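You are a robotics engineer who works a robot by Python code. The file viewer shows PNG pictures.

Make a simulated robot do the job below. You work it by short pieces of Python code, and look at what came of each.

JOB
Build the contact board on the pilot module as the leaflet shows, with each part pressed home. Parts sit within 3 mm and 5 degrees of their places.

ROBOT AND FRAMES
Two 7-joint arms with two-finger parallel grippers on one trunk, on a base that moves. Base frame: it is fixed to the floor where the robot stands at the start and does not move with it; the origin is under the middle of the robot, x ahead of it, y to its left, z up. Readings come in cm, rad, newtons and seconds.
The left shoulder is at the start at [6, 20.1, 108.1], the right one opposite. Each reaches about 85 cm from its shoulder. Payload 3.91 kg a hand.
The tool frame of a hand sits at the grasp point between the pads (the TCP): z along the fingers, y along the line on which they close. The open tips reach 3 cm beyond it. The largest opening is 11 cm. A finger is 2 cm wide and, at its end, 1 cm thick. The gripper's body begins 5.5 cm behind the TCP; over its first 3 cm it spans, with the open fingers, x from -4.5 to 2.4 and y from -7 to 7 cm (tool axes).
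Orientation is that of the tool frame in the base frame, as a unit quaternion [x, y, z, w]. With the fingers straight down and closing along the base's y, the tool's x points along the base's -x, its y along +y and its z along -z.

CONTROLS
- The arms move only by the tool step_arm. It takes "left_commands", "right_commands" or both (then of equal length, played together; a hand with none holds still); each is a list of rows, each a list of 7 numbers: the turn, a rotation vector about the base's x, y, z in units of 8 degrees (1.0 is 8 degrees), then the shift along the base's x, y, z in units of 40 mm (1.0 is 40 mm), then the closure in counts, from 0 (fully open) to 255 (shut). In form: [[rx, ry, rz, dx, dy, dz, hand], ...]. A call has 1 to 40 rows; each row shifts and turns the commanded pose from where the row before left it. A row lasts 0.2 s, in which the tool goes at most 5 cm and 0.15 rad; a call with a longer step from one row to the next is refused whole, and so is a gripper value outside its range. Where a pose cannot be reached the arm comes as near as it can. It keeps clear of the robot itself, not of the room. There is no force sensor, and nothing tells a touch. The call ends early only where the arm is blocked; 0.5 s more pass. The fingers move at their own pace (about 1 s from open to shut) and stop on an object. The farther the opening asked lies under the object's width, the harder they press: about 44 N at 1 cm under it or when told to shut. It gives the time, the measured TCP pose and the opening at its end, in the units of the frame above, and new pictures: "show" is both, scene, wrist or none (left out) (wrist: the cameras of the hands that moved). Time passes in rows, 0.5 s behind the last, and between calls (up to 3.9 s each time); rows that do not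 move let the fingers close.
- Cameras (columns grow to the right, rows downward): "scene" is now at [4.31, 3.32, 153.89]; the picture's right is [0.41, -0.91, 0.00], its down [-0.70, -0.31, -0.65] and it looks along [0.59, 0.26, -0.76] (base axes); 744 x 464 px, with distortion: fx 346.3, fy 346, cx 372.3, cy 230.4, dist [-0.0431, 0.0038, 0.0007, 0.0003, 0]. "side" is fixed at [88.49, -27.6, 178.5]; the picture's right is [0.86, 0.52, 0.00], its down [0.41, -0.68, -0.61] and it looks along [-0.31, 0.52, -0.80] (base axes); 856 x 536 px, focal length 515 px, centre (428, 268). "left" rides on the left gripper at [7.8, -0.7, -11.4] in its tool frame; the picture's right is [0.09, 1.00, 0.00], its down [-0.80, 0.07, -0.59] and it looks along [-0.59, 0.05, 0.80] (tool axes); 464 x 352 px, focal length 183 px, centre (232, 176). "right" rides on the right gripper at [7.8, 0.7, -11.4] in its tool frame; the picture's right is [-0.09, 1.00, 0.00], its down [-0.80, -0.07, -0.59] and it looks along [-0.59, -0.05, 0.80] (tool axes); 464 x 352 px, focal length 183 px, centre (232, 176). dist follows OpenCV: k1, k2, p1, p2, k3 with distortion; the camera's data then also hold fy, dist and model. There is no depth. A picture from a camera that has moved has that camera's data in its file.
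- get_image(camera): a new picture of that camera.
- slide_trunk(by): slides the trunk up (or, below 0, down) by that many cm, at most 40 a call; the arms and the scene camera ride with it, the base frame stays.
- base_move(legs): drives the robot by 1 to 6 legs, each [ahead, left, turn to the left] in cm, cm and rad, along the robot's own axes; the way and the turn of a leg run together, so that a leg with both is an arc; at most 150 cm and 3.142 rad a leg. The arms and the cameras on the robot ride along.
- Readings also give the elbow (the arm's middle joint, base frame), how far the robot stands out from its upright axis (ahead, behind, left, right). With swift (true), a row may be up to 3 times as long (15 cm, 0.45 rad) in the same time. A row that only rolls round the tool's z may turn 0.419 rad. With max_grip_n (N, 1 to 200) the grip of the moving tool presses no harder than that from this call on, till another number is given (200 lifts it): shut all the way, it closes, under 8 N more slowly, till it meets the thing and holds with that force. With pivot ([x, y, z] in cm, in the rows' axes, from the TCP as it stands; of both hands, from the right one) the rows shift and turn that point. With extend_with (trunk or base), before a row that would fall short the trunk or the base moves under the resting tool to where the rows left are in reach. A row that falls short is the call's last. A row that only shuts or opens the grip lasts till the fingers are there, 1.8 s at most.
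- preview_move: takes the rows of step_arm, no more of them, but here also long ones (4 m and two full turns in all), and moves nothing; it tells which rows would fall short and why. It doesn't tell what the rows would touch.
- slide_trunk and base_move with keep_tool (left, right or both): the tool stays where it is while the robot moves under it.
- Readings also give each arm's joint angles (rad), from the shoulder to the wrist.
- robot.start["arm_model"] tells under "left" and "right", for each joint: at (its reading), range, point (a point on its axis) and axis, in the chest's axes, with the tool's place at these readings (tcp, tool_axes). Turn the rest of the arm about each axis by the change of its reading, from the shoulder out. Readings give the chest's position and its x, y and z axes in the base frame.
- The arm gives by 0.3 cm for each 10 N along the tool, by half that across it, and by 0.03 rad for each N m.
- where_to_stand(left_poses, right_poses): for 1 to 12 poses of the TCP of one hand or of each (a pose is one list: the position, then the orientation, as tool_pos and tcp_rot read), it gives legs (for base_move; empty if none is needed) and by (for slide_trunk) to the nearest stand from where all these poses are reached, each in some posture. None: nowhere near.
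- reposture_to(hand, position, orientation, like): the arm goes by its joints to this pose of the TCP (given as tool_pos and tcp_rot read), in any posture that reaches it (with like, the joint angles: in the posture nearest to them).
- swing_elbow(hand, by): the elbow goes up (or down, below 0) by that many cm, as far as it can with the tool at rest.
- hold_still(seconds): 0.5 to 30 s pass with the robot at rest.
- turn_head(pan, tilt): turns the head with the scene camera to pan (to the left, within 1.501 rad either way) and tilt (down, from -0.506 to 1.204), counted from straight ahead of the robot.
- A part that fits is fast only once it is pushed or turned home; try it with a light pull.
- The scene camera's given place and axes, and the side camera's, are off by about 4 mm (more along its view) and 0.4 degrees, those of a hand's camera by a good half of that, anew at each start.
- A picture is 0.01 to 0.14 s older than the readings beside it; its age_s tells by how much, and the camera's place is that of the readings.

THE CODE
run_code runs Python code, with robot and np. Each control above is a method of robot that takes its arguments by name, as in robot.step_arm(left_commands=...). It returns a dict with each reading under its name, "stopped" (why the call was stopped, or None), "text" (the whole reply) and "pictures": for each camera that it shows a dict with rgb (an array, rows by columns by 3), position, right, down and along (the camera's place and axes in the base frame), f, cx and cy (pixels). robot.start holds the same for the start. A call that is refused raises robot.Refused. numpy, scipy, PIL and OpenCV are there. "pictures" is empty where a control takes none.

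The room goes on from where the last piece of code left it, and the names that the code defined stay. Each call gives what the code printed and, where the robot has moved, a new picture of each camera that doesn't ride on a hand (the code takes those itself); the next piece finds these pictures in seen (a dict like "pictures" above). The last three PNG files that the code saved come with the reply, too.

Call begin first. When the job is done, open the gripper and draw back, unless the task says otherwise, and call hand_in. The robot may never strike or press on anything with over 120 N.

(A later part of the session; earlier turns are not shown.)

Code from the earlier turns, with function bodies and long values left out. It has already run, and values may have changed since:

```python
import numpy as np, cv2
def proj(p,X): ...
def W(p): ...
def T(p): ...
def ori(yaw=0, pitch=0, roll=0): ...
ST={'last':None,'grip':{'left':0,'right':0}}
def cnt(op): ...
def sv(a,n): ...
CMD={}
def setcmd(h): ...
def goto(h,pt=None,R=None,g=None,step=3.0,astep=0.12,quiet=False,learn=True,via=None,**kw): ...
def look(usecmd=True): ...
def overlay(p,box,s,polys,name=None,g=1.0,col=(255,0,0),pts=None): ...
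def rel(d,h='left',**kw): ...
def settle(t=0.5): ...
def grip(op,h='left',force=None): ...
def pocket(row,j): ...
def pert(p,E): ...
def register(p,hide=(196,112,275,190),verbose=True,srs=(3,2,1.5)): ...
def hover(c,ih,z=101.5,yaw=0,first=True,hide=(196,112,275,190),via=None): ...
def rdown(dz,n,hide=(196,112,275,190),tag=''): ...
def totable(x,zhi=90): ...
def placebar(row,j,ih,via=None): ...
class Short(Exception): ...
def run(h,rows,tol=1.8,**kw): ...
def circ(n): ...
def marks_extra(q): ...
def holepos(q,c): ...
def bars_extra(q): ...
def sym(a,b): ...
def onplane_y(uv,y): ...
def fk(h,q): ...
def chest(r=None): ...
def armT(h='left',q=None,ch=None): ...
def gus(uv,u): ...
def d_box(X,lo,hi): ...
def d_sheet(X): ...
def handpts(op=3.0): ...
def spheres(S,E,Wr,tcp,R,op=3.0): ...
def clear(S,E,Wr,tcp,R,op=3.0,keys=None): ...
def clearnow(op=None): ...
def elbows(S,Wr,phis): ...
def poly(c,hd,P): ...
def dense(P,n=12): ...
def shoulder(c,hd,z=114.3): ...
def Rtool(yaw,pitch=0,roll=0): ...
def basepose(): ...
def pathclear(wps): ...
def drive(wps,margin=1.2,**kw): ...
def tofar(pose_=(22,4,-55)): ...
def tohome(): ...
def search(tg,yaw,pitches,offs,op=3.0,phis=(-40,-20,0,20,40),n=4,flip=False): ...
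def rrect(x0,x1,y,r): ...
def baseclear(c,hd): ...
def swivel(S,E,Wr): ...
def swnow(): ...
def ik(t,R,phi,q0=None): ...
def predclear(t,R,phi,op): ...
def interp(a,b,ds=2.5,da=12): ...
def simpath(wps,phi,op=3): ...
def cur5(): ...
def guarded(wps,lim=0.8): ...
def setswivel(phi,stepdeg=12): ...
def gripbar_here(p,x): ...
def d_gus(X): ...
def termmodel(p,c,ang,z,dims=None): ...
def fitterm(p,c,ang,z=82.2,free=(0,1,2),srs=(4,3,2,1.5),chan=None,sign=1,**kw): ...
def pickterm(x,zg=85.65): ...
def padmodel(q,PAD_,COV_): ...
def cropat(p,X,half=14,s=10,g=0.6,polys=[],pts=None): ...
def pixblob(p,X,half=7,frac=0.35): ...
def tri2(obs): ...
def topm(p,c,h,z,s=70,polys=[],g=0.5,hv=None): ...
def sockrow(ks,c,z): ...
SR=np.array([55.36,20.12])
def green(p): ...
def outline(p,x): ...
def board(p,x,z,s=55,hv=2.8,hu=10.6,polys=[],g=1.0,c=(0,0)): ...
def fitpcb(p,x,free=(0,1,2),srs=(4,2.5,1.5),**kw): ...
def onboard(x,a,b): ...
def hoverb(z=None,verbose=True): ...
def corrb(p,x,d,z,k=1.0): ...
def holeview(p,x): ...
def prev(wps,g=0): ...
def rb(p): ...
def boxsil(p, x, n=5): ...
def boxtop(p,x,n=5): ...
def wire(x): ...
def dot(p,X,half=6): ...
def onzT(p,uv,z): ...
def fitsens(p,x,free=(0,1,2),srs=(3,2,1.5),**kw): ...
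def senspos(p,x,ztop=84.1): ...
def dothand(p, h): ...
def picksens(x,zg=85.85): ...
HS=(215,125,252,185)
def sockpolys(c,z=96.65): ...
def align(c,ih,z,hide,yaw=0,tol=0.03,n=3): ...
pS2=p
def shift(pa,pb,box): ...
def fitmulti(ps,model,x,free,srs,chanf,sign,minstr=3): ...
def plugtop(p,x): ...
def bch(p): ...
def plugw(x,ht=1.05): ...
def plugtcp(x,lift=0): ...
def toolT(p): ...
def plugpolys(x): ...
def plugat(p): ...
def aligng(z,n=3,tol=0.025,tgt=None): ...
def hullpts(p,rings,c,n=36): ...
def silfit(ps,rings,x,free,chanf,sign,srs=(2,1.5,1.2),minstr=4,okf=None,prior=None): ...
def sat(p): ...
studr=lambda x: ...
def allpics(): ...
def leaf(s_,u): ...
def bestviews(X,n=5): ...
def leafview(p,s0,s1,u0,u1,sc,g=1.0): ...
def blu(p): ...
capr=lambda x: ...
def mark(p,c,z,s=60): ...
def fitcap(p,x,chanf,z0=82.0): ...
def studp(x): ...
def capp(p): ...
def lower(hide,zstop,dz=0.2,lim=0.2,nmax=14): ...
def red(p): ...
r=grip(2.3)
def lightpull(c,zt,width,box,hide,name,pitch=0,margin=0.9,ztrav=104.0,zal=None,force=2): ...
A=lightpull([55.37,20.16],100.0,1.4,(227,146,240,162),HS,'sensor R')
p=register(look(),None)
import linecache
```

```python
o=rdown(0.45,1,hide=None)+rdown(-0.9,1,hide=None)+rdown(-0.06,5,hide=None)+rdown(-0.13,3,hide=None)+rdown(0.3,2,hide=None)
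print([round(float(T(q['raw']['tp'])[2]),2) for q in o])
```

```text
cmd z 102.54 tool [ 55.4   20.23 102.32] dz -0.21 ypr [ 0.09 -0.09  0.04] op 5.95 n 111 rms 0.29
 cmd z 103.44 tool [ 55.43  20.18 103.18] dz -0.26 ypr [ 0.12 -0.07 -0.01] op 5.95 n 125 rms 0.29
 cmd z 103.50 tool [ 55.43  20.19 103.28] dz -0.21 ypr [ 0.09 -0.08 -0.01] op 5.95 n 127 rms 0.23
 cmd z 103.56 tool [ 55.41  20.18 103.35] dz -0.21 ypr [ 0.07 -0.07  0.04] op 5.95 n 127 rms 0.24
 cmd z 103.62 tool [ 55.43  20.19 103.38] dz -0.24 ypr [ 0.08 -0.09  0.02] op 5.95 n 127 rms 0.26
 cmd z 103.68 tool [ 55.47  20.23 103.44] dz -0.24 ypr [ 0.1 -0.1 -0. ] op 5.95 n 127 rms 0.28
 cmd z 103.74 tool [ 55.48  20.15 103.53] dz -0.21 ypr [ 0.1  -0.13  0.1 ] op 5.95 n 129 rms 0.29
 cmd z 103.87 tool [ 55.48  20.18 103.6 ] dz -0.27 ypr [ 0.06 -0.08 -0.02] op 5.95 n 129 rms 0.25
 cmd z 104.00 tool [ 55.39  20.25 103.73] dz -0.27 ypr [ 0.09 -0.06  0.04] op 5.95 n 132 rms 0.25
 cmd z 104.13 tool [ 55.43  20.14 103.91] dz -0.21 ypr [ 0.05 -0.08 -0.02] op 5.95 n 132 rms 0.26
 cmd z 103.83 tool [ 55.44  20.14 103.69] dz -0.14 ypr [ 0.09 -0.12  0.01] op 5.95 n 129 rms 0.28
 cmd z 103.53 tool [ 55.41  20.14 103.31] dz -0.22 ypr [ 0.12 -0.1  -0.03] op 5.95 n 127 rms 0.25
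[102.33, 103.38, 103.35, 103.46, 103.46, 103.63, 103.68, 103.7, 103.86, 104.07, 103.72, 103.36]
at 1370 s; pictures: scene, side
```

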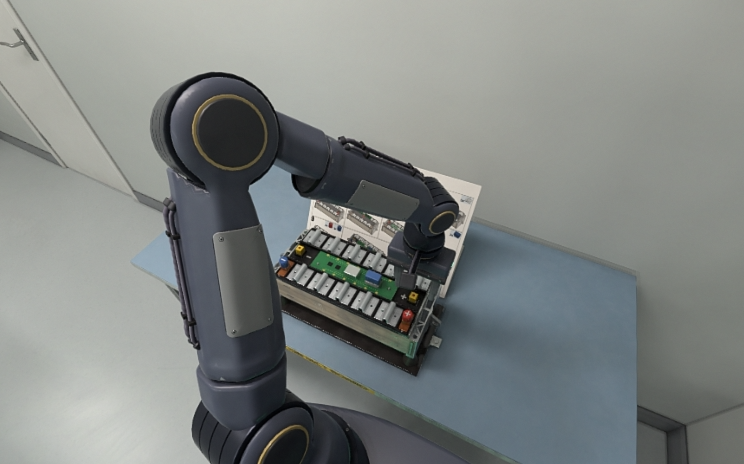

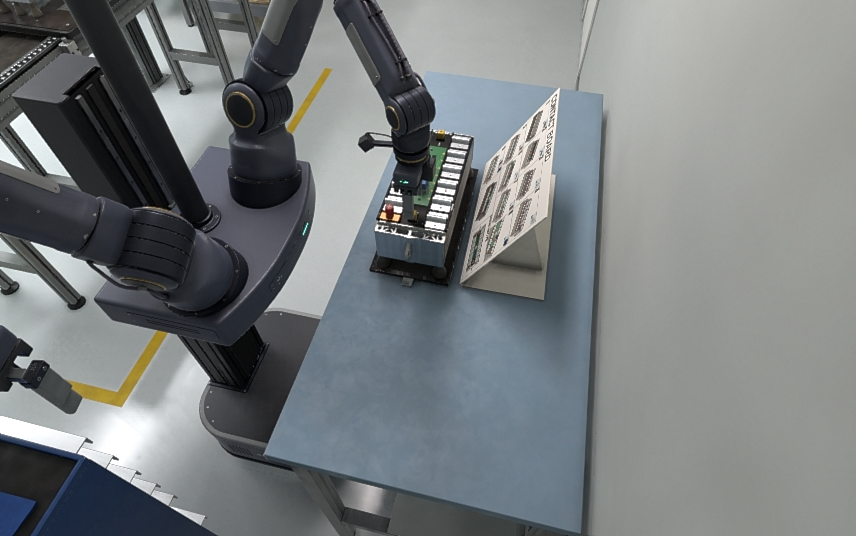

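```python
cs2=np.array([55.37,20.16]); grip(2.4)
p,d,e=align(cs2,np.array([0,0,3.8,0]),101.5,HS)
rel([0,0,99.9-toolT(p)[2]],step=0.5,learn=False,quiet=True); settle()
pa=register(look(usecmd=False),HS,verbose=False); off=toolT(pa)[2]-T(CMD['left'][0])[2]; print('free',toolT(pa).round(2),'off %.2f'%off)
grip(0,force=30); pb=look(usecmd=False)
BG=(262,40,380,135); PB=(228,147,239,162)
def logrun(steps,hide,ref,bg=BG,pb_=PB):
    out=[]
    for dz in steps:
        rel([0,0,dz],step=0.2,learn=False,quiet=True)
        q=register(look(usecmd=False),hide,verbose=False); out.append(q); t=toolT(q); zc=T(CMD['left'][0])[2]
        print('cmd %.2f tool'%zc,t.round(2),'load %5.1f N'%((t[2]-zc-off)/0.03),'bg',shift(ref,q,bg).round(2),'part',shift(ref,q,pb_).round(2),'op',q['op'])
    return out
print('closing',shift(pa,pb,BG).round(2))
o=logrun([-0.1]*6+[-0.2]*2,HS,pb)
```

```text
opening 2.49
register [-0.07 -0.07 -0.11] [-0.02 -0.03  0.  ] n 103 rms 0.21 sd [0.02 0.02 0.04] tool [ 55.37  20.15 103.33]
hover corr [ 0.02 -0.  ] [ 0.03 -0.32  0.2 ]
register [-0.    0.01 -0.15] [-0.02 -0.03  0.  ] n 80 rms 0.21 sd [0.01 0.02 0.03] tool [ 55.45  20.24 101.5 ]
hover corr [-0.06 -0.09] [ 0.04 -0.29  0.11]
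register [-0.01 -0.03 -0.19] [-0.02 -0.05 -0.01] n 80 rms 0.20 sd [0.01 0.02 0.04] tool [ 55.42  20.13 101.43]
hover corr [-0.04  0.02] [ 0.04 -0.29  0.19]
register [ 0.01 -0.04 -0.21] [-0.02 -0.05 -0.01] n 80 rms 0.20 sd [0.01 0.02 0.04] tool [ 55.42  20.13 101.43]
hover corr [-0.04  0.02] [ 0.04 -0.28  0.19]
free [55.36 20.23 99.95] off -0.27
opening 1.27
closing [ 1.27 -1.08]
cmd 100.12 tool [55.36 20.18 99.93] load   2.4 N bg [ 0.03 -0.03] part [-0.03 -0.02] op 1.27
cmd 100.02 tool [55.34 20.16 99.91] load   5.3 N bg [0.2  0.43] part [-0.06  0.01] op 1.27
cmd 99.92 tool [55.4  20.13 99.95] load   9.9 N bg [ 0.89 -0.47] part [-0.03 -0.03] op 1.27
cmd 99.82 tool [55.4  20.13 99.94] load  12.7 N bg [ 0.92 -0.45] part [-0.07 -0.04] op 1.27
cmd 99.72 tool [55.4  20.13 99.94] load  16.1 N bg [ 0.92 -0.44] part [-0.04 -0.05] op 1.27
cmd 99.62 tool [55.4  20.13 99.94] load  19.4 N bg [ 0.94 -0.47] part [-0.04 -0.01] op 1.27
cmd 99.42 tool [55.4  20.12 99.92] load  25.4 N bg [ 0.96 -0.42] part [-0.12 -0.01] op 1.27
cmd 99.22 tool [55.39 20.12 99.94] load  32.7 N bg [ 0.97 -0.45] part [-0.09 -0.04] op 1.27
at 1383 s; pictures: scene, side
```

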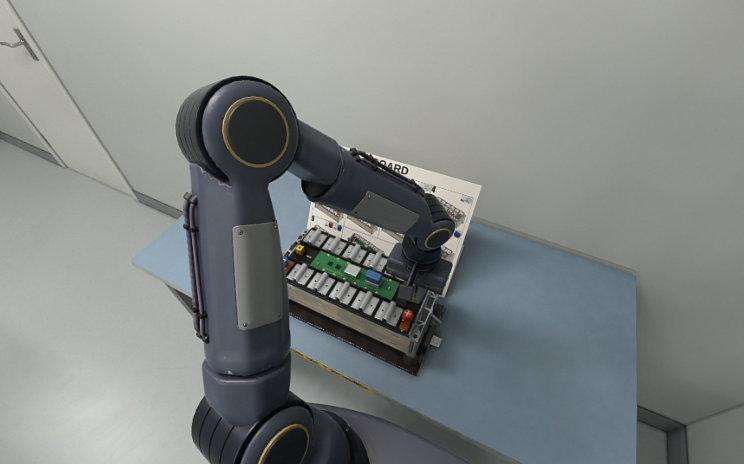

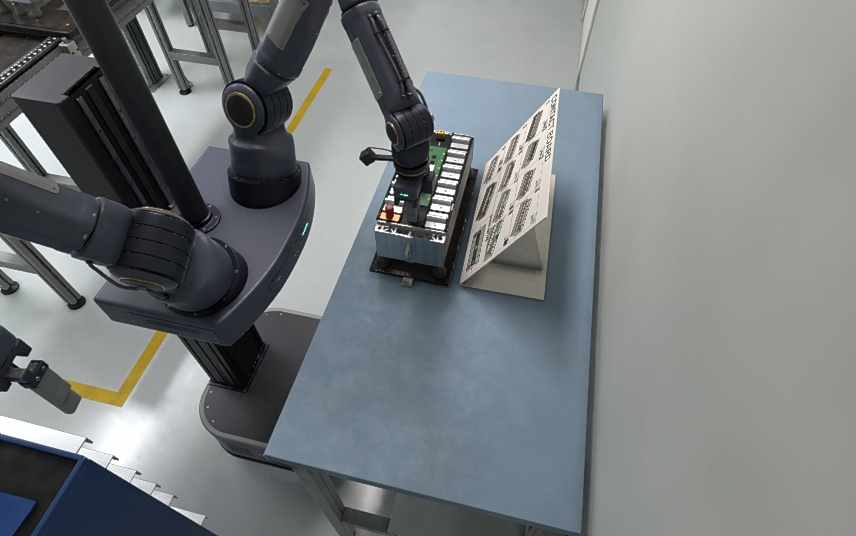

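```python
ref=o[-1]
o2=logrun([0.5,0.25,0.24]+[0.05]*5,HS,ref)
```

```text
cmd 99.72 tool [55.41 20.12 99.94] load  16.2 N bg [-0.05 -0.01] part [-0.04 -0.01] op 1.27
cmd 99.97 tool [55.42 20.14 99.93] load   7.6 N bg [-0.08 -0.08] part [ 0.   -0.01] op 1.27
cmd 100.21 tool [55.42 20.14 99.93] load  -0.4 N bg [-0.05 -0.01] part [-0.05  0.05] op 1.27
cmd 100.26 tool [55.42 20.14 99.93] load  -2.2 N bg [-0.08 -0.07] part [0.11 0.06] op 1.27
cmd 100.31 tool [55.43 20.14 99.91] load  -4.3 N bg [-0.08 -0.05] part [-0.11  0.04] op 1.27
cmd 100.36 tool [55.42 20.14 99.93] load  -5.5 N bg [-0.13 -0.08] part [-0.08 -0.01] op 1.27
cmd 100.41 tool [ 55.36  20.2  100.18] load   1.4 N bg [-2.48  0.14] part [-0.02 -0.01] op 1.27
cmd 100.46 tool [ 55.36  20.19 100.27] load   2.6 N bg [-2.98  0.08] part [-0.02 -0.  ] op 1.27
at 1387 s; pictures: scene, side
```

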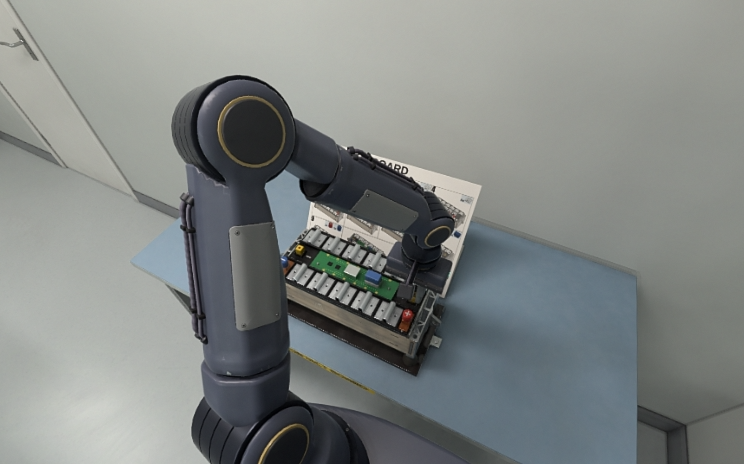

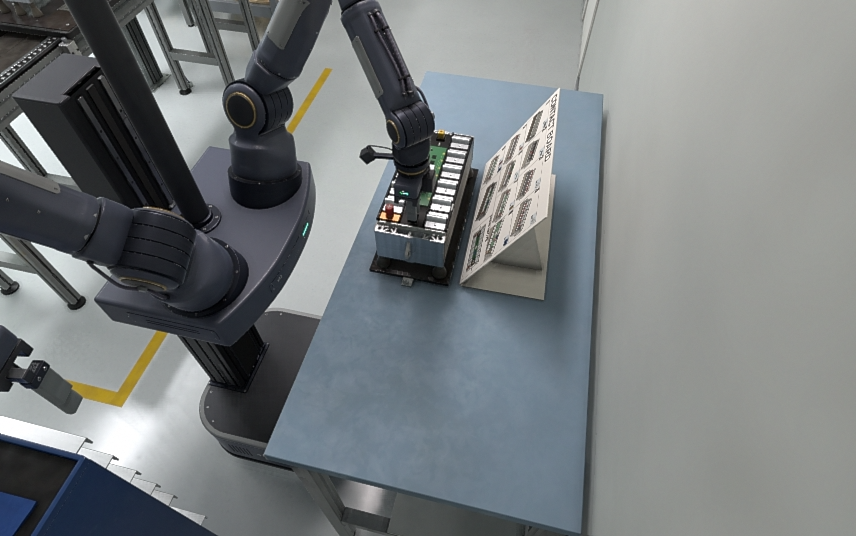

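```python
off=-0.22
o=logrun([-0.25,-0.15,-0.1,-0.1,-0.1,-0.2,-0.2,0.4,0.35],HS,ref)
grip(2.3); pa=register(look(usecmd=False),HS,verbose=False); off=toolT(pa)[2]-T(CMD['left'][0])[2]; print('free',toolT(pa).round(2),'off %.2f'%off,shift(ref,pa,BG).round(2))
ST['grip']['left']=255; run('left',[[0,0,0,0,0,0,255]],max_grip_n=1); print([settle()['left_opening'] for i in range(4)])
pb=register(look(usecmd=False),HS,verbose=False); print('closed',toolT(pb).round(2),shift(pa,pb,BG).round(2),shift(ref,pb,BG).round(2))
o2=logrun([0.06]*4,HS,pb)
```

```text
cmd 100.21 tool [ 55.4   20.2  100.01] load   0.7 N bg [-1.47  0.13] part [0.08 0.02] op 1.27
cmd 100.06 tool [55.39 20.2  99.97] load   4.2 N bg [-1.29  0.25] part [-0.02  0.02] op 1.27
cmd 99.96 tool [55.36 20.19 99.92] load   5.9 N bg [-1.08  0.77] part [-0.    0.04] op 1.27
cmd 99.86 tool [55.35 20.18 99.89] load   8.4 N bg [-0.81  0.94] part [-0.02  0.02] op 1.27
cmd 99.76 tool [55.35 20.17 99.89] load  11.6 N bg [-0.6   0.95] part [-0.01  0.03] op 1.27
cmd 99.56 tool [55.37 20.14 99.87] load  17.8 N bg [-0.16  0.74] part [0.   0.02] op 1.27
cmd 99.36 tool [55.38 20.13 99.87] load  24.3 N bg [0.22 0.63] part [-0.05  0.  ] op 1.27
cmd 99.76 tool [55.37 20.13 99.88] load  11.2 N bg [0.34 0.73] part [0.   0.02] op 1.27
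cmd 100.11 tool [55.36 20.12 99.92] load   1.1 N bg [-0.1   0.95] part [-0.07 -0.01] op 1.27
opening 2.28
free [55.35 20.14 99.93] off -0.18 [-0.54  1.17]
[1.37, 1.37, 1.37, 1.37]
closed [55.36 20.13 99.94] [ 0.08 -0.07] [-0.48  1.12]
cmd 100.17 tool [55.32 20.13 99.97] load  -0.5 N bg [-0.27  0.36] part [0.08 0.02] op 1.37
cmd 100.23 tool [ 55.31  20.14 100.03] load  -0.4 N bg [-0.75  0.55] part [-0.03  0.01] op 1.37
cmd 100.29 tool [ 55.33  20.14 100.06] load  -1.4 N bg [-0.89  0.16] part [0.01 0.  ] op 1.37
cmd 100.35 tool [ 55.34  20.16 100.08] load  -2.8 N bg [-1.25 -0.15] part [ 0.1  -0.03] op 1.37
at 1399 s; pictures: scene, side
```

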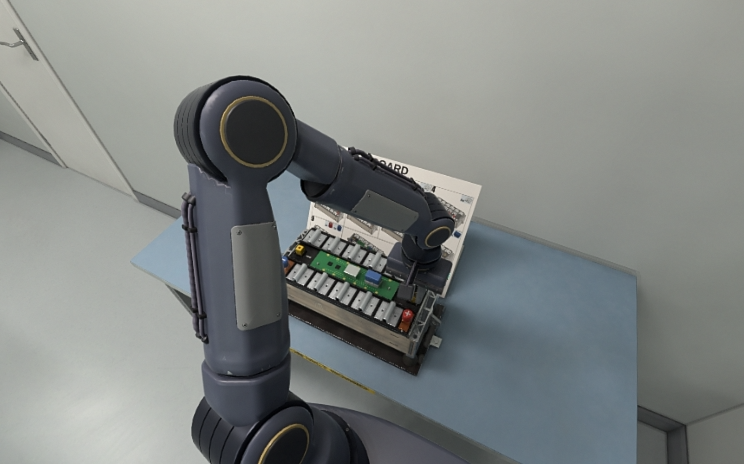

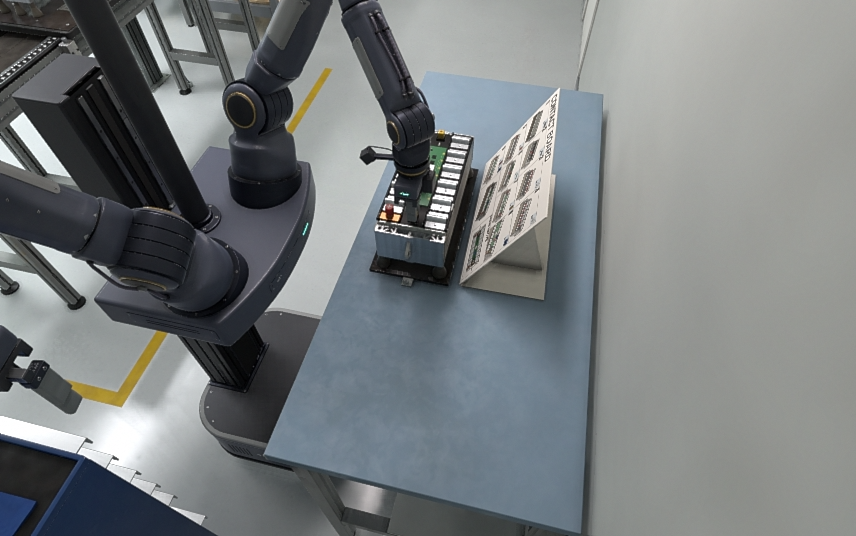

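```python
rel([0,0,-0.2],learn=False,quiet=True); grip(2.4,force=30); settle(2.0)
pa=register(look(usecmd=False),HS,verbose=False); off=toolT(pa)[2]-T(CMD['left'][0])[2]; print('free',toolT(pa).round(2),'off %.2f'%off)
d=np.array([55.40,20.14])-toolT(pa)[:2]; rel([d[0],d[1],0],learn=False,quiet=True); settle()
grip(0,force=30); pb=register(look(usecmd=False),HS,verbose=False); print(toolT(pb).round(2))
o=logrun([-0.1]*5+[-0.3,0.4,0.3],HS,pb)
```

```text
opening 2.38
free [55.32 20.18 99.92] off -0.23
opening 1.29
[55.39 20.14 99.92]
cmd 100.05 tool [55.4  20.15 99.92] load   3.1 N bg [-0.04 -0.  ] part [0.2  0.08] op 1.29
cmd 99.95 tool [55.38 20.13 99.92] load   6.6 N bg [-0.1   0.23] part [-0.13 -0.  ] op 1.29
cmd 99.85 tool [55.34 20.12 99.96] load  11.0 N bg [-0.22  0.93] part [-0.07  0.04] op 1.29
cmd 99.75 tool [55.34 20.12 99.94] load  13.9 N bg [-0.16  0.9 ] part [0.2  0.07] op 1.29
cmd 99.65 tool [55.34 20.12 99.93] load  17.0 N bg [-0.13  0.93] part [0.23 0.09] op 1.29
cmd 99.35 tool [55.34 20.12 99.94] load  27.3 N bg [-0.16  0.88] part [0.2  0.05] op 1.29
cmd 99.75 tool [55.34 20.12 99.94] load  13.8 N bg [-0.16  0.92] part [0.21 0.18] op 1.29
cmd 100.05 tool [55.35 20.12 99.93] load   3.5 N bg [-0.15  0.94] part [0.17 0.22] op 1.29
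at 1410 s; pictures: scene, side
```

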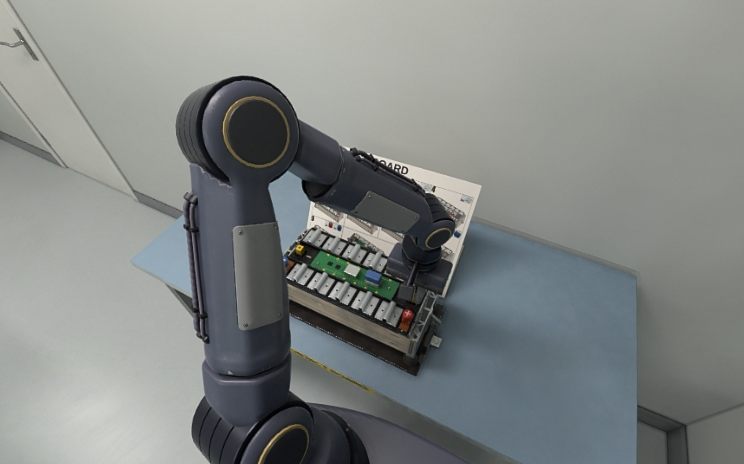

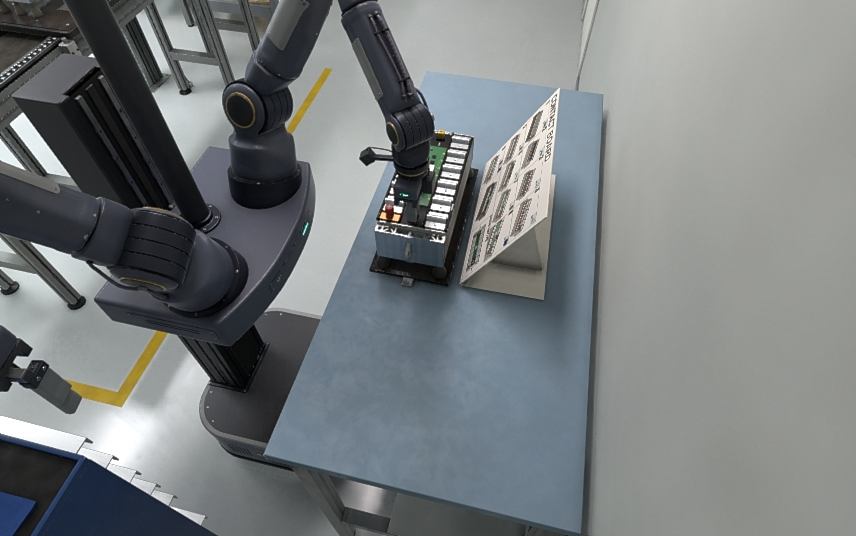

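```python
grip(2.3); pa=register(look(usecmd=False),HS,verbose=False); off=toolT(pa)[2]-T(CMD['left'][0])[2]; print('free',toolT(pa).round(2),'off %.2f'%off)
ST['grip']['left']=255; run('left',[[0,0,0,0,0,0,255]],max_grip_n=1); print([settle()['left_opening'] for i in range(3)])
pb=register(look(usecmd=False),HS,verbose=False); print('closed',toolT(pb).round(2),shift(pa,pb,BG).round(2))
o2=logrun([0.05]*3,HS,pb)
print([round(float(T(q['raw']['tp'])[2]),2) for q in [pa,pb]+o2])
```

```text
opening 2.27
free [55.4  20.07 99.92] off -0.13
[1.36, 1.36, 1.36]
closed [55.4  20.12 99.9 ] [-1.01 -0.17]
cmd 100.10 tool [55.4  20.12 99.9 ] load  -2.4 N bg [-0.    0.01] part [0.01 0.02] op 1.36
cmd 100.15 tool [55.4  20.12 99.89] load  -4.4 N bg [-0.01  0.  ] part [0.13 0.04] op 1.36
cmd 100.20 tool [55.41 20.13 99.9 ] load  -5.9 N bg [-0.07  0.04] part [-0.03  0.  ] op 1.36
[100.01, 100.1, 100.1, 100.1, 100.1]
at 1417 s; pictures: scene, side
```

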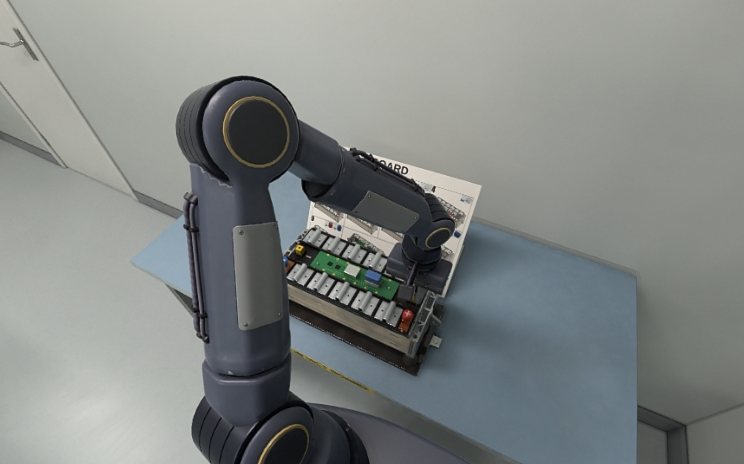

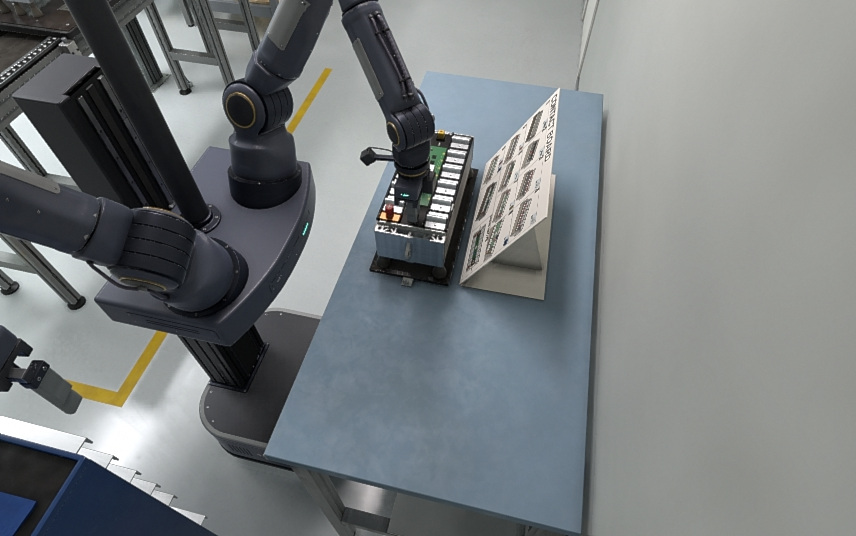

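```python
EP=(150,50,200,128); off=-0.22
o3=logrun([0.04,0.04],HS,pb)
for q in o2+o3: print('end plate',shift(pb,q,EP).round(2),'FK z',round(float(T(q['raw']['tp'])[2]),2))
rel([0,0,-0.2],learn=False,quiet=True,step=0.2)
q=register(look(usecmd=False),HS,verbose=False); print(toolT(q).round(2),T(CMD['left'][0]).round(2),shift(pb,q,BG).round(2),shift(pb,q,EP).round(2))
a=q['rgb'].copy()
for b in (EP,BG): cv2.rectangle(a,b[:2],b[2:],(255,0,0),1)
sv(cv2.resize(a[:200],None,fx=2.5,fy=2.5),'a.png')
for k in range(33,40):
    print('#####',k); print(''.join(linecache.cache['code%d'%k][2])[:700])
```

```text
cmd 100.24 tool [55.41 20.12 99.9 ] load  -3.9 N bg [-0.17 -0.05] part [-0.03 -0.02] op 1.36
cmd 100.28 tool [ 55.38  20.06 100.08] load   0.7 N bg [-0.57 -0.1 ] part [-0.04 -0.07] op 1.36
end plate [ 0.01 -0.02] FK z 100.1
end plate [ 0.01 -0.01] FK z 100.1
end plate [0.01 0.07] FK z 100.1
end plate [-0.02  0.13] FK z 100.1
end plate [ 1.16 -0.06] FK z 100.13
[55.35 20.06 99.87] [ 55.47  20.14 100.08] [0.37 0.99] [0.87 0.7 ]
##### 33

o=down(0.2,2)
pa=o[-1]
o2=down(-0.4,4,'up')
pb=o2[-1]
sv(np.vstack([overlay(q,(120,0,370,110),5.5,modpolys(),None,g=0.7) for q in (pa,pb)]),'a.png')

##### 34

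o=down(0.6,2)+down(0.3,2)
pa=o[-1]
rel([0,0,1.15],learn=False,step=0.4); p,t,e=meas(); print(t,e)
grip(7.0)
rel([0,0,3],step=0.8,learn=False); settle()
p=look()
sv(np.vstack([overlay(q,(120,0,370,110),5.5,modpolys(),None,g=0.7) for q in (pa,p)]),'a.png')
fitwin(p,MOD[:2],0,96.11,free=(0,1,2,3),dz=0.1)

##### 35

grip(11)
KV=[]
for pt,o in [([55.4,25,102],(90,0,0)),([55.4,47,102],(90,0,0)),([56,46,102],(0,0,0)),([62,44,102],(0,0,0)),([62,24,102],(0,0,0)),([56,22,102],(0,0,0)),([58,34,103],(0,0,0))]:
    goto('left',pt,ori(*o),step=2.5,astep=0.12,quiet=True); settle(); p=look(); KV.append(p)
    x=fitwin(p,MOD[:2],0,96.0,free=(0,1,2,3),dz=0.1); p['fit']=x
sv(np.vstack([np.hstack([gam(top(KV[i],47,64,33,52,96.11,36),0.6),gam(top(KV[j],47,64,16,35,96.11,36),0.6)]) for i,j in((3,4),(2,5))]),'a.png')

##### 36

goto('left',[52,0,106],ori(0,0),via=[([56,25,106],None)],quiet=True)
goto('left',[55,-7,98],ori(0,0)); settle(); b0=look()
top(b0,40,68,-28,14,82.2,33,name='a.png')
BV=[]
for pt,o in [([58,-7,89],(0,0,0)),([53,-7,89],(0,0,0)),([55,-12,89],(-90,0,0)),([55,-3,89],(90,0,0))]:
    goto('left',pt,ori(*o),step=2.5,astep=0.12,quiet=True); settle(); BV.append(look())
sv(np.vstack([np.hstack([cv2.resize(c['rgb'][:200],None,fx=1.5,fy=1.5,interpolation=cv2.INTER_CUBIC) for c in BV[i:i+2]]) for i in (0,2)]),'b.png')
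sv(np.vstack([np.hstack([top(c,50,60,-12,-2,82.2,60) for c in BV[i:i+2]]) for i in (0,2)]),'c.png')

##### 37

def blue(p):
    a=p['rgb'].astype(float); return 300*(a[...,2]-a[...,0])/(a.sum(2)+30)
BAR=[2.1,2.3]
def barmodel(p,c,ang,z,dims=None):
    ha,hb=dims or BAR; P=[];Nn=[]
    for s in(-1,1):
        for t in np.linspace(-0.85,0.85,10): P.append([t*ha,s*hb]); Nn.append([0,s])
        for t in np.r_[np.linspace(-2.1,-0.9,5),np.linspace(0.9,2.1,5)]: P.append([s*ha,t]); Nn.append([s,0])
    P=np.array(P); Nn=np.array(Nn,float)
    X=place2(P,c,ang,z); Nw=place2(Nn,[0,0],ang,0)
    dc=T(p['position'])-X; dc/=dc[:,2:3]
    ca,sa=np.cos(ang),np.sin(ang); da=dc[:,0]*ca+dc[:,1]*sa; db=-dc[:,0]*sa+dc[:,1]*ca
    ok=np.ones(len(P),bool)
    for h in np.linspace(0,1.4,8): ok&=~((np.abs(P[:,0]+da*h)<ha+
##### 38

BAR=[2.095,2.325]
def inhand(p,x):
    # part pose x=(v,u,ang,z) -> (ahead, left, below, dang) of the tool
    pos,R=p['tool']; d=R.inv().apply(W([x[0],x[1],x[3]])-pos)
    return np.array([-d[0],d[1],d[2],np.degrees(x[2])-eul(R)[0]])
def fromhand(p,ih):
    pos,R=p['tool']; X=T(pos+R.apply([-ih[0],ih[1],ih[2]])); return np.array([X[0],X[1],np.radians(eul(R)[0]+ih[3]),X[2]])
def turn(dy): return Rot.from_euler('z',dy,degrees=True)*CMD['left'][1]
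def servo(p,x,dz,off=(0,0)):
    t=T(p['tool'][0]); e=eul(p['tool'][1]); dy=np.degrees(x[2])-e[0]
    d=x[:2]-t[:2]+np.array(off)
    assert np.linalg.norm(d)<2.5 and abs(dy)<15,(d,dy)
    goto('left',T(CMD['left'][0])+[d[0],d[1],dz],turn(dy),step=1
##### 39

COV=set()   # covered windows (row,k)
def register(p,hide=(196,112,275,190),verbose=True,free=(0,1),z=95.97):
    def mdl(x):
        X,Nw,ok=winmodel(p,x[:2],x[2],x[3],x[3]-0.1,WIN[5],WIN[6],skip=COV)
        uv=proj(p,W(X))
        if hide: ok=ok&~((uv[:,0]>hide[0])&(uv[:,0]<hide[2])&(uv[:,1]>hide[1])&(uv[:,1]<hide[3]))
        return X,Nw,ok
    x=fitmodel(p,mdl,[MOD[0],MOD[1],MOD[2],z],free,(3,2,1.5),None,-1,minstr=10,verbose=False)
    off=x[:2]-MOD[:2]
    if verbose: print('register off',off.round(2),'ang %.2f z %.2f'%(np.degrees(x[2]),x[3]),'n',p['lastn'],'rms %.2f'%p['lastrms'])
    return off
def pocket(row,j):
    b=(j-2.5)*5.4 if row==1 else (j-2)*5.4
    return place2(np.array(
at 1419 s; pictures: scene, side, a.png
```

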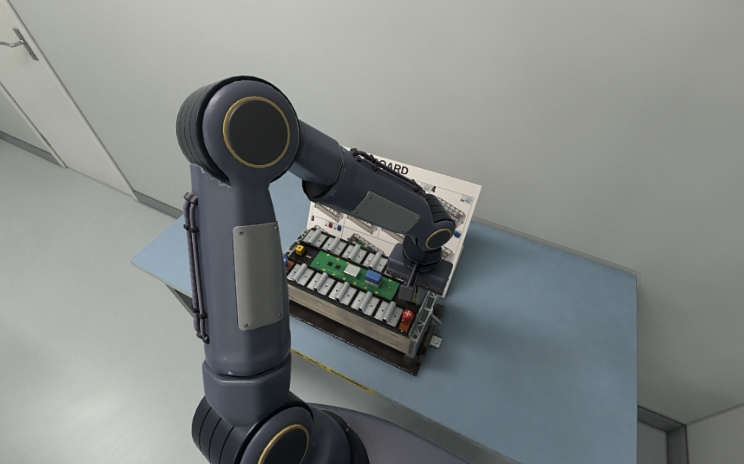

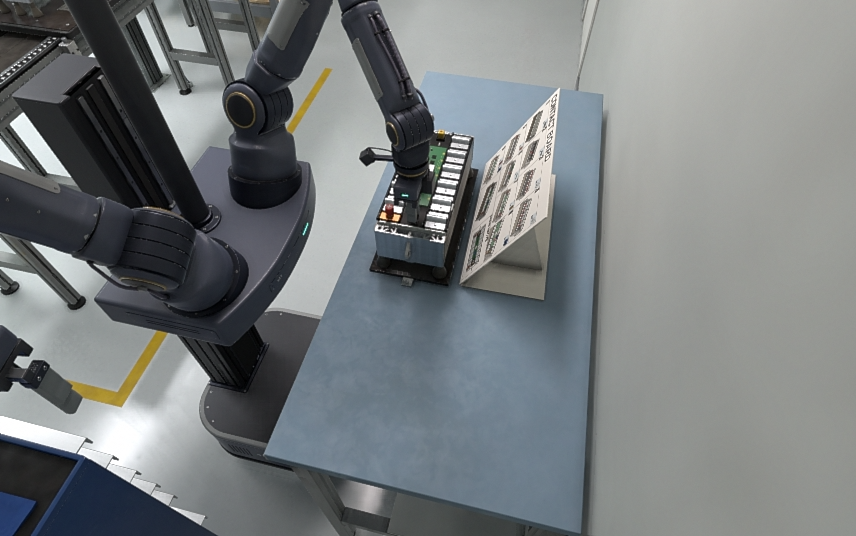

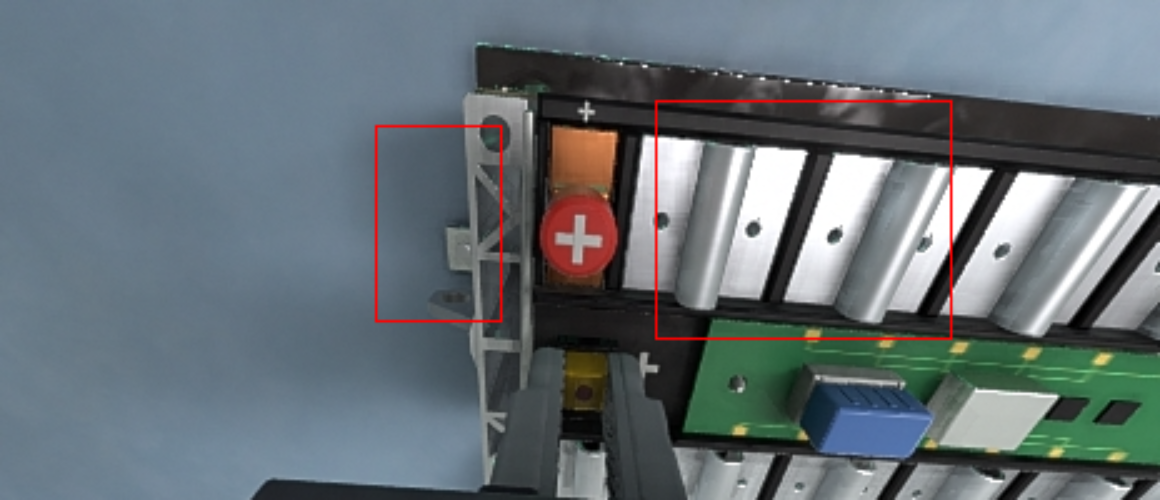

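```python
EP=(185,40,209,132); BG2=(262,58,380,122)
print('closing earlier: bars',shift(pa,pb,BG2).round(2),'end plate',shift(pa,pb,EP).round(2))
grip(2.4,force=30); settle(2.0)
pa=register(look(usecmd=False),HS,verbose=False); off=toolT(pa)[2]-T(CMD['left'][0])[2]; print('free',toolT(pa).round(2),'off %.2f'%off)
d=np.array([55.39,20.13])-toolT(pa)[:2]; rel([d[0],d[1],0],learn=False,quiet=True); settle()
grip(0,force=30); pb=register(look(usecmd=False),HS,verbose=False); print(toolT(pb).round(2)); off=-0.21
o=logrun([-0.15]*4+[0.3],HS,pb)
zc=T(CMD['left'][0])[2]; zt=toolT(o[-1])[2]
o+=logrun([zt-off+0.02-zc],HS,pb); ref=o[-1]
for d in ([0.1,0,0],[-0.1,0,0],[-0.1,0,0],[0.1,0,0],[0,0.1,0],[0,-0.1,0],[0,-0.1,0],[0,0.1,0]):
    rel(d,learn=False,quiet=True); q=register(look(usecmd=False),HS,verbose=False)
    print(d,'tool',toolT(q).round(2),'bars',shift(ref,q,BG2).round(2),'end plate',shift(ref,q,EP).round(2),'part',shift(ref,q,PB).round(2))
```

```text
closing earlier: bars [-0.99 -0.19] end plate [-1.05  0.09]
opening 2.35
free [55.29 20.03 99.84] off -0.24
opening 1.3
[55.47 20.13 99.87]
cmd 99.93 tool [55.46 20.13 99.87] load   5.1 N bg [-0.   -0.01] part [-0.04  0.02] op 1.3
cmd 99.78 tool [55.46 20.13 99.88] load  10.3 N bg [-0.01  0.01] part [0.01 0.03] op 1.3
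cmd 99.63 tool [55.46 20.13 99.87] load  15.1 N bg [-0. -0.] part [0.01 0.02] op 1.3
cmd 99.48 tool [55.46 20.13 99.87] load  20.1 N bg [ 0.02 -0.03] part [0.08 0.04] op 1.3
cmd 99.78 tool [55.47 20.13 99.86] load   9.5 N bg [0.05 0.03] part [-0.03  0.04] op 1.3
cmd 100.09 tool [55.47 20.13 99.88] load   0.0 N bg [-0.01 -0.01] part [-0.09  0.01] op 1.3
[0.1, 0, 0] tool [55.48 20.13 99.87] bars [-0.03  0.03] end plate [0.03 0.  ] part [0.12 0.02]
[-0.1, 0, 0] tool [55.47 20.14 99.89] bars [-0.08 -0.01] end plate [0.03 0.01] part [ 0.01 -0.01]
[-0.1, 0, 0] tool [55.47 20.15 99.88] bars [0.05 0.01] end plate [ 0.05 -0.02] part [-0.04 -0.01]
[0.1, 0, 0] tool [55.47 20.14 99.88] bars [0.09 0.06] end plate [ 0.03 -0.03] part [0.02 0.04]
[0, 0.1, 0] tool [55.47 20.14 99.88] bars [0.04 0.08] end plate [ 0.04 -0.03] part [-0.03 -0.01]
[0, -0.1, 0] tool [55.47 20.14 99.88] bars [0.05 0.06] end plate [ 0.05 -0.01] part [ 0.01 -0.01]
[0, -0.1, 0] tool [55.48 20.14 99.86] bars [0.05 0.04] end plate [ 0.05 -0.02] part [ 0.08 -0.02]
[0, 0.1, 0] tool [55.47 20.14 99.9 ] bars [-0.02  0.07] end plate [ 0. -0.] part [ 0.04 -0.01]
at 1431 s; pictures: scene, side
```

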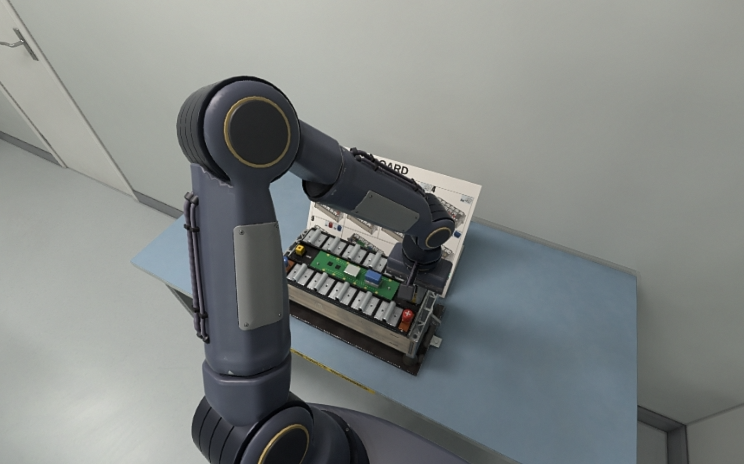

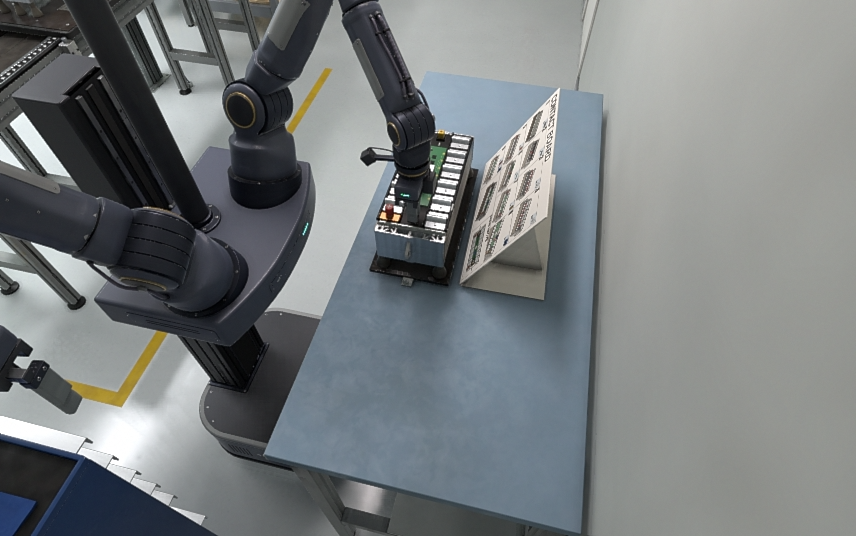

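```python
rel([0,0,-0.12],learn=False,quiet=True); q=register(look(usecmd=False),HS,verbose=False); print(toolT(q).round(2),shift(ref,q,BG2).round(2))
grip(2.5); rel([0,0,3.2],step=0.8,learn=False,quiet=True); grip(6); settle(); setcmd('left')
p=register(look(),None); pS3=p; print(senspos(p,[55.37,20.16],98.15))
rel([0,0,1.0],quiet=True); grip(0,force=15); print(settle(1.0)['left_opening'])
def pressbar(row,j):
    c=pocket(row,j)+[0,0.45]; t=T(CMD['left'][0])
    goto('left',[c[0],c[1],101.3],ori(0,0),via=[([t[0],t[1],103.6],None),([c[0],c[1],103.6],None)],quiet=True,step=2.5); settle()
    p=register(look(),HS,verbose=False); t=toolT(p); d=c-t[:2]; assert np.abs(d).max()<0.35 and p['op']<0.3,(d,p['op'])
    off=t[2]-T(CMD['left'][0])[2]
    rel([d[0],d[1],100.45-t[2]],step=0.3,learn=False,quiet=True); a=register(look(usecmd=False),HS,verbose=False); za=T(CMD['left'][0])[2]
    assert toolT(a)[2]<100.85
    rel([0,0,-(1.05-(toolT(a)[2]-za-off))],step=0.3,learn=False,quiet=True); b=register(look(usecmd=False),HS,verbose=False); zb=T(CMD['left'][0])[2]
    print((row,j),'touch z %.2f (%.0f N) pressed z %.2f (%.0f N)'%(toolT(a)[2],(toolT(a)[2]-za-off)/0.03,toolT(b)[2],(toolT(b)[2]-zb-off)/0.03),'crest %.2f'%(toolT(b)[2]-2.9))
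    rel([0,0,2.0],step=0.5,learn=False,quiet=True); return b
b=pressbar(1,0); sv(overlay(b,(150,70,320,190),5,[],None,g=0.8),'a.png')
```

```text
[55.47 20.14 99.88] [0.06 0.02]
opening 2.5
opening 5.99
register [-0.13 -0.05 -0.12] [-0.03 -0.06  0.02] n 123 rms 0.27 sd [0.02 0.01 0.03] tool [ 55.55  20.23 103.05]
[55.427 20.127 98.15 ]
opening 0.0
0.0
(1, 0) touch z 100.64 (6 N) pressed z 100.60 (34 N) crest 97.70
at 1448 s; pictures: scene, side, a.png
```

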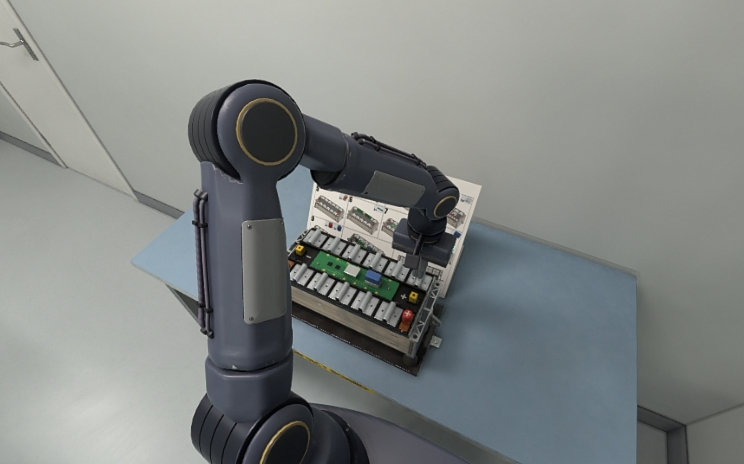

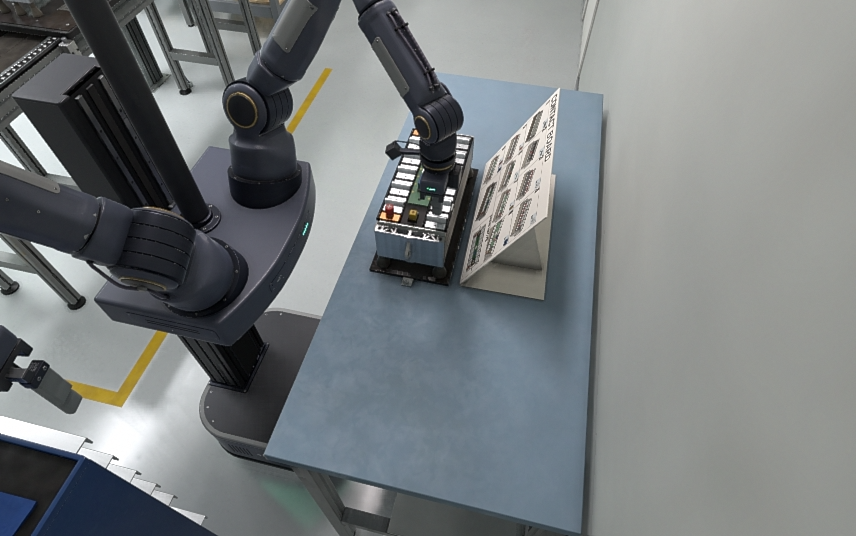

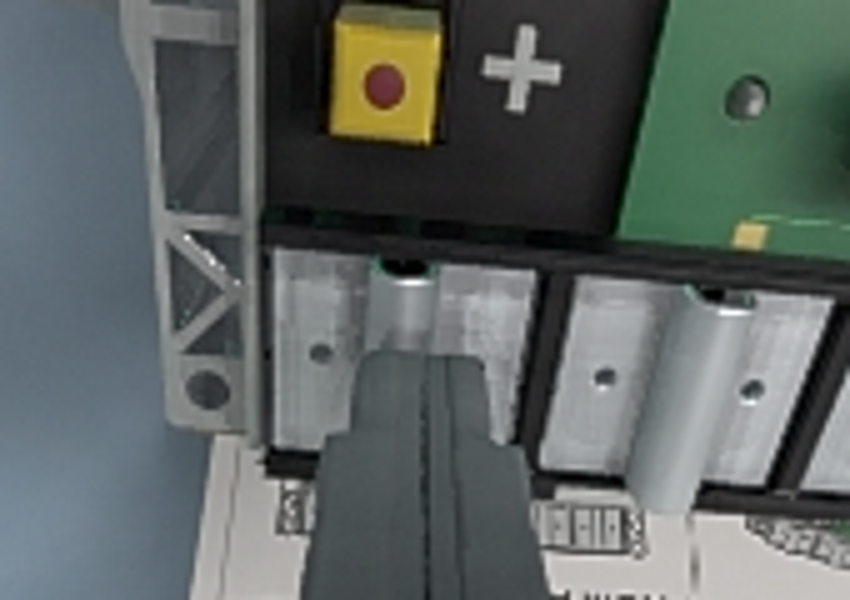

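```python
for key in [(1,1),(1,2),(1,3),(1,4),(1,5),(-1,4),(-1,3),(-1,2),(-1,1),(-1,0)]:
    b=pressbar(*key)
rel([0,0,2],quiet=True); grip(9,force=30); settle(1.0)
```

```text
(1, 1) touch z 100.62 (6 N) pressed z 100.60 (34 N) crest 97.70
(1, 2) touch z 100.62 (6 N) pressed z 100.58 (34 N) crest 97.68
(1, 3) touch z 100.63 (6 N) pressed z 100.61 (34 N) crest 97.71
(1, 4) touch z 100.61 (5 N) pressed z 100.60 (35 N) crest 97.70
(1, 5) touch z 100.64 (6 N) pressed z 100.61 (34 N) crest 97.71
(-1, 4) touch z 100.65 (7 N) pressed z 100.60 (33 N) crest 97.70
(-1, 3) touch z 100.64 (6 N) pressed z 100.62 (34 N) crest 97.72
(-1, 2) touch z 100.62 (6 N) pressed z 100.57 (33 N) crest 97.67
(-1, 1) touch z 100.62 (6 N) pressed z 100.58 (34 N) crest 97.68
(-1, 0) touch z 100.62 (6 N) pressed z 100.59 (34 N) crest 97.69
opening 8.95
at 1503 s; pictures: scene, side
```

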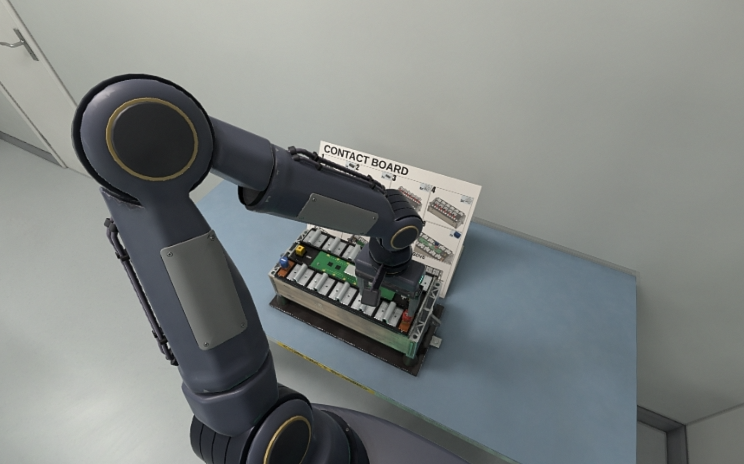

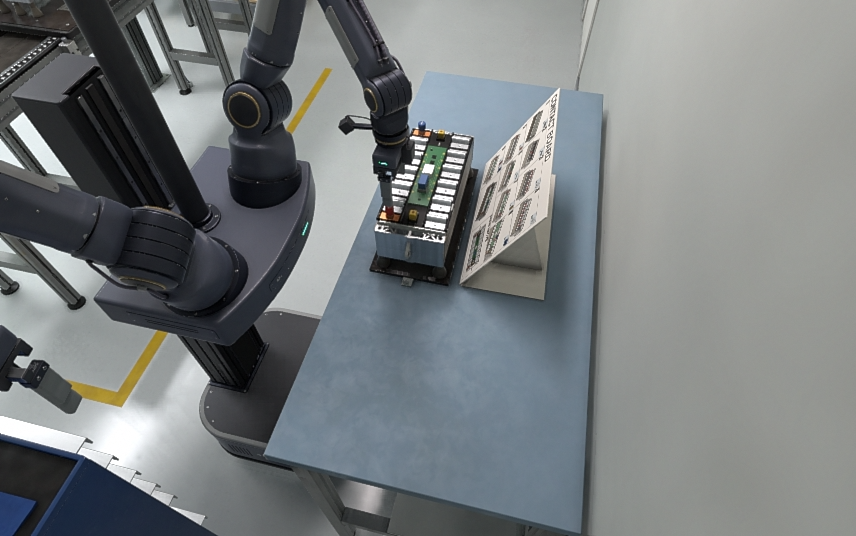

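```python
grip(0,force=15); settle(1.0)
def presstop(name,c,ztop,F=0.95):
    c=np.array(c); t=T(CMD['left'][0]); zc=ztop+3.0
    goto('left',[c[0],c[1],zc+0.9],ori(0,0),via=[([t[0],t[1],104.6],None),([c[0],c[1],104.6],None)],quiet=True,step=2.5); settle()
    p=register(look(),HS,verbose=False); t=toolT(p); d=c-t[:2]; assert np.abs(d).max()<0.35 and p['op']<0.3,(d,p['op'])
    off=t[2]-T(CMD['left'][0])[2]
    rel([d[0],d[1],0],learn=False,quiet=True)
    rel([0,0,zc-0.12-t[2]],step=0.3,learn=False,quiet=True); a=register(look(usecmd=False),HS,verbose=False); za=T(CMD['left'][0])[2]
    assert toolT(a)[2]<zc+0.3
    rel([0,0,-(F-(toolT(a)[2]-za-off))],step=0.3,learn=False,quiet=True); b=register(look(usecmd=False),HS,verbose=False); zb=T(CMD['left'][0])[2]
    print(name,'touch z %.2f (%.0f N) pressed z %.2f (%.0f N)'%(toolT(a)[2],(toolT(a)[2]-za-off)/0.03,toolT(b)[2],(toolT(b)[2]-zb-off)/0.03),'top %.2f'%(toolT(b)[2]-3.0))
    rel([0,0,2.0],step=0.5,learn=False,quiet=True); return b
for a_ in [('sensor R',[55.37,20.15],98.12,0.8),('sensor L',[55.37,48.28],98.12,0.8),('plug',[55.37,29.41],99.38,0.9),('blue cap',[50.29,48.94],99.33,1.0),('red cap',[50.29,19.48],99.33,1.0)]:
    presstop(*a_)
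rel([0,0,2.5],quiet=True); grip(11,force=30); settle(1.0)
```

```text
opening 0.0
sensor R touch z 101.17 (6 N) pressed z 101.18 (27 N) top 98.18
sensor L touch z 101.21 (7 N) pressed z 101.22 (27 N) top 98.22
plug touch z 102.50 (8 N) pressed z 102.49 (30 N) top 99.49
blue cap touch z 102.40 (6 N) pressed z 102.41 (34 N) top 99.41
red cap touch z 102.41 (7 N) pressed z 102.39 (33 N) top 99.39
opening 10.97
at 1547 s; pictures: scene, side
```

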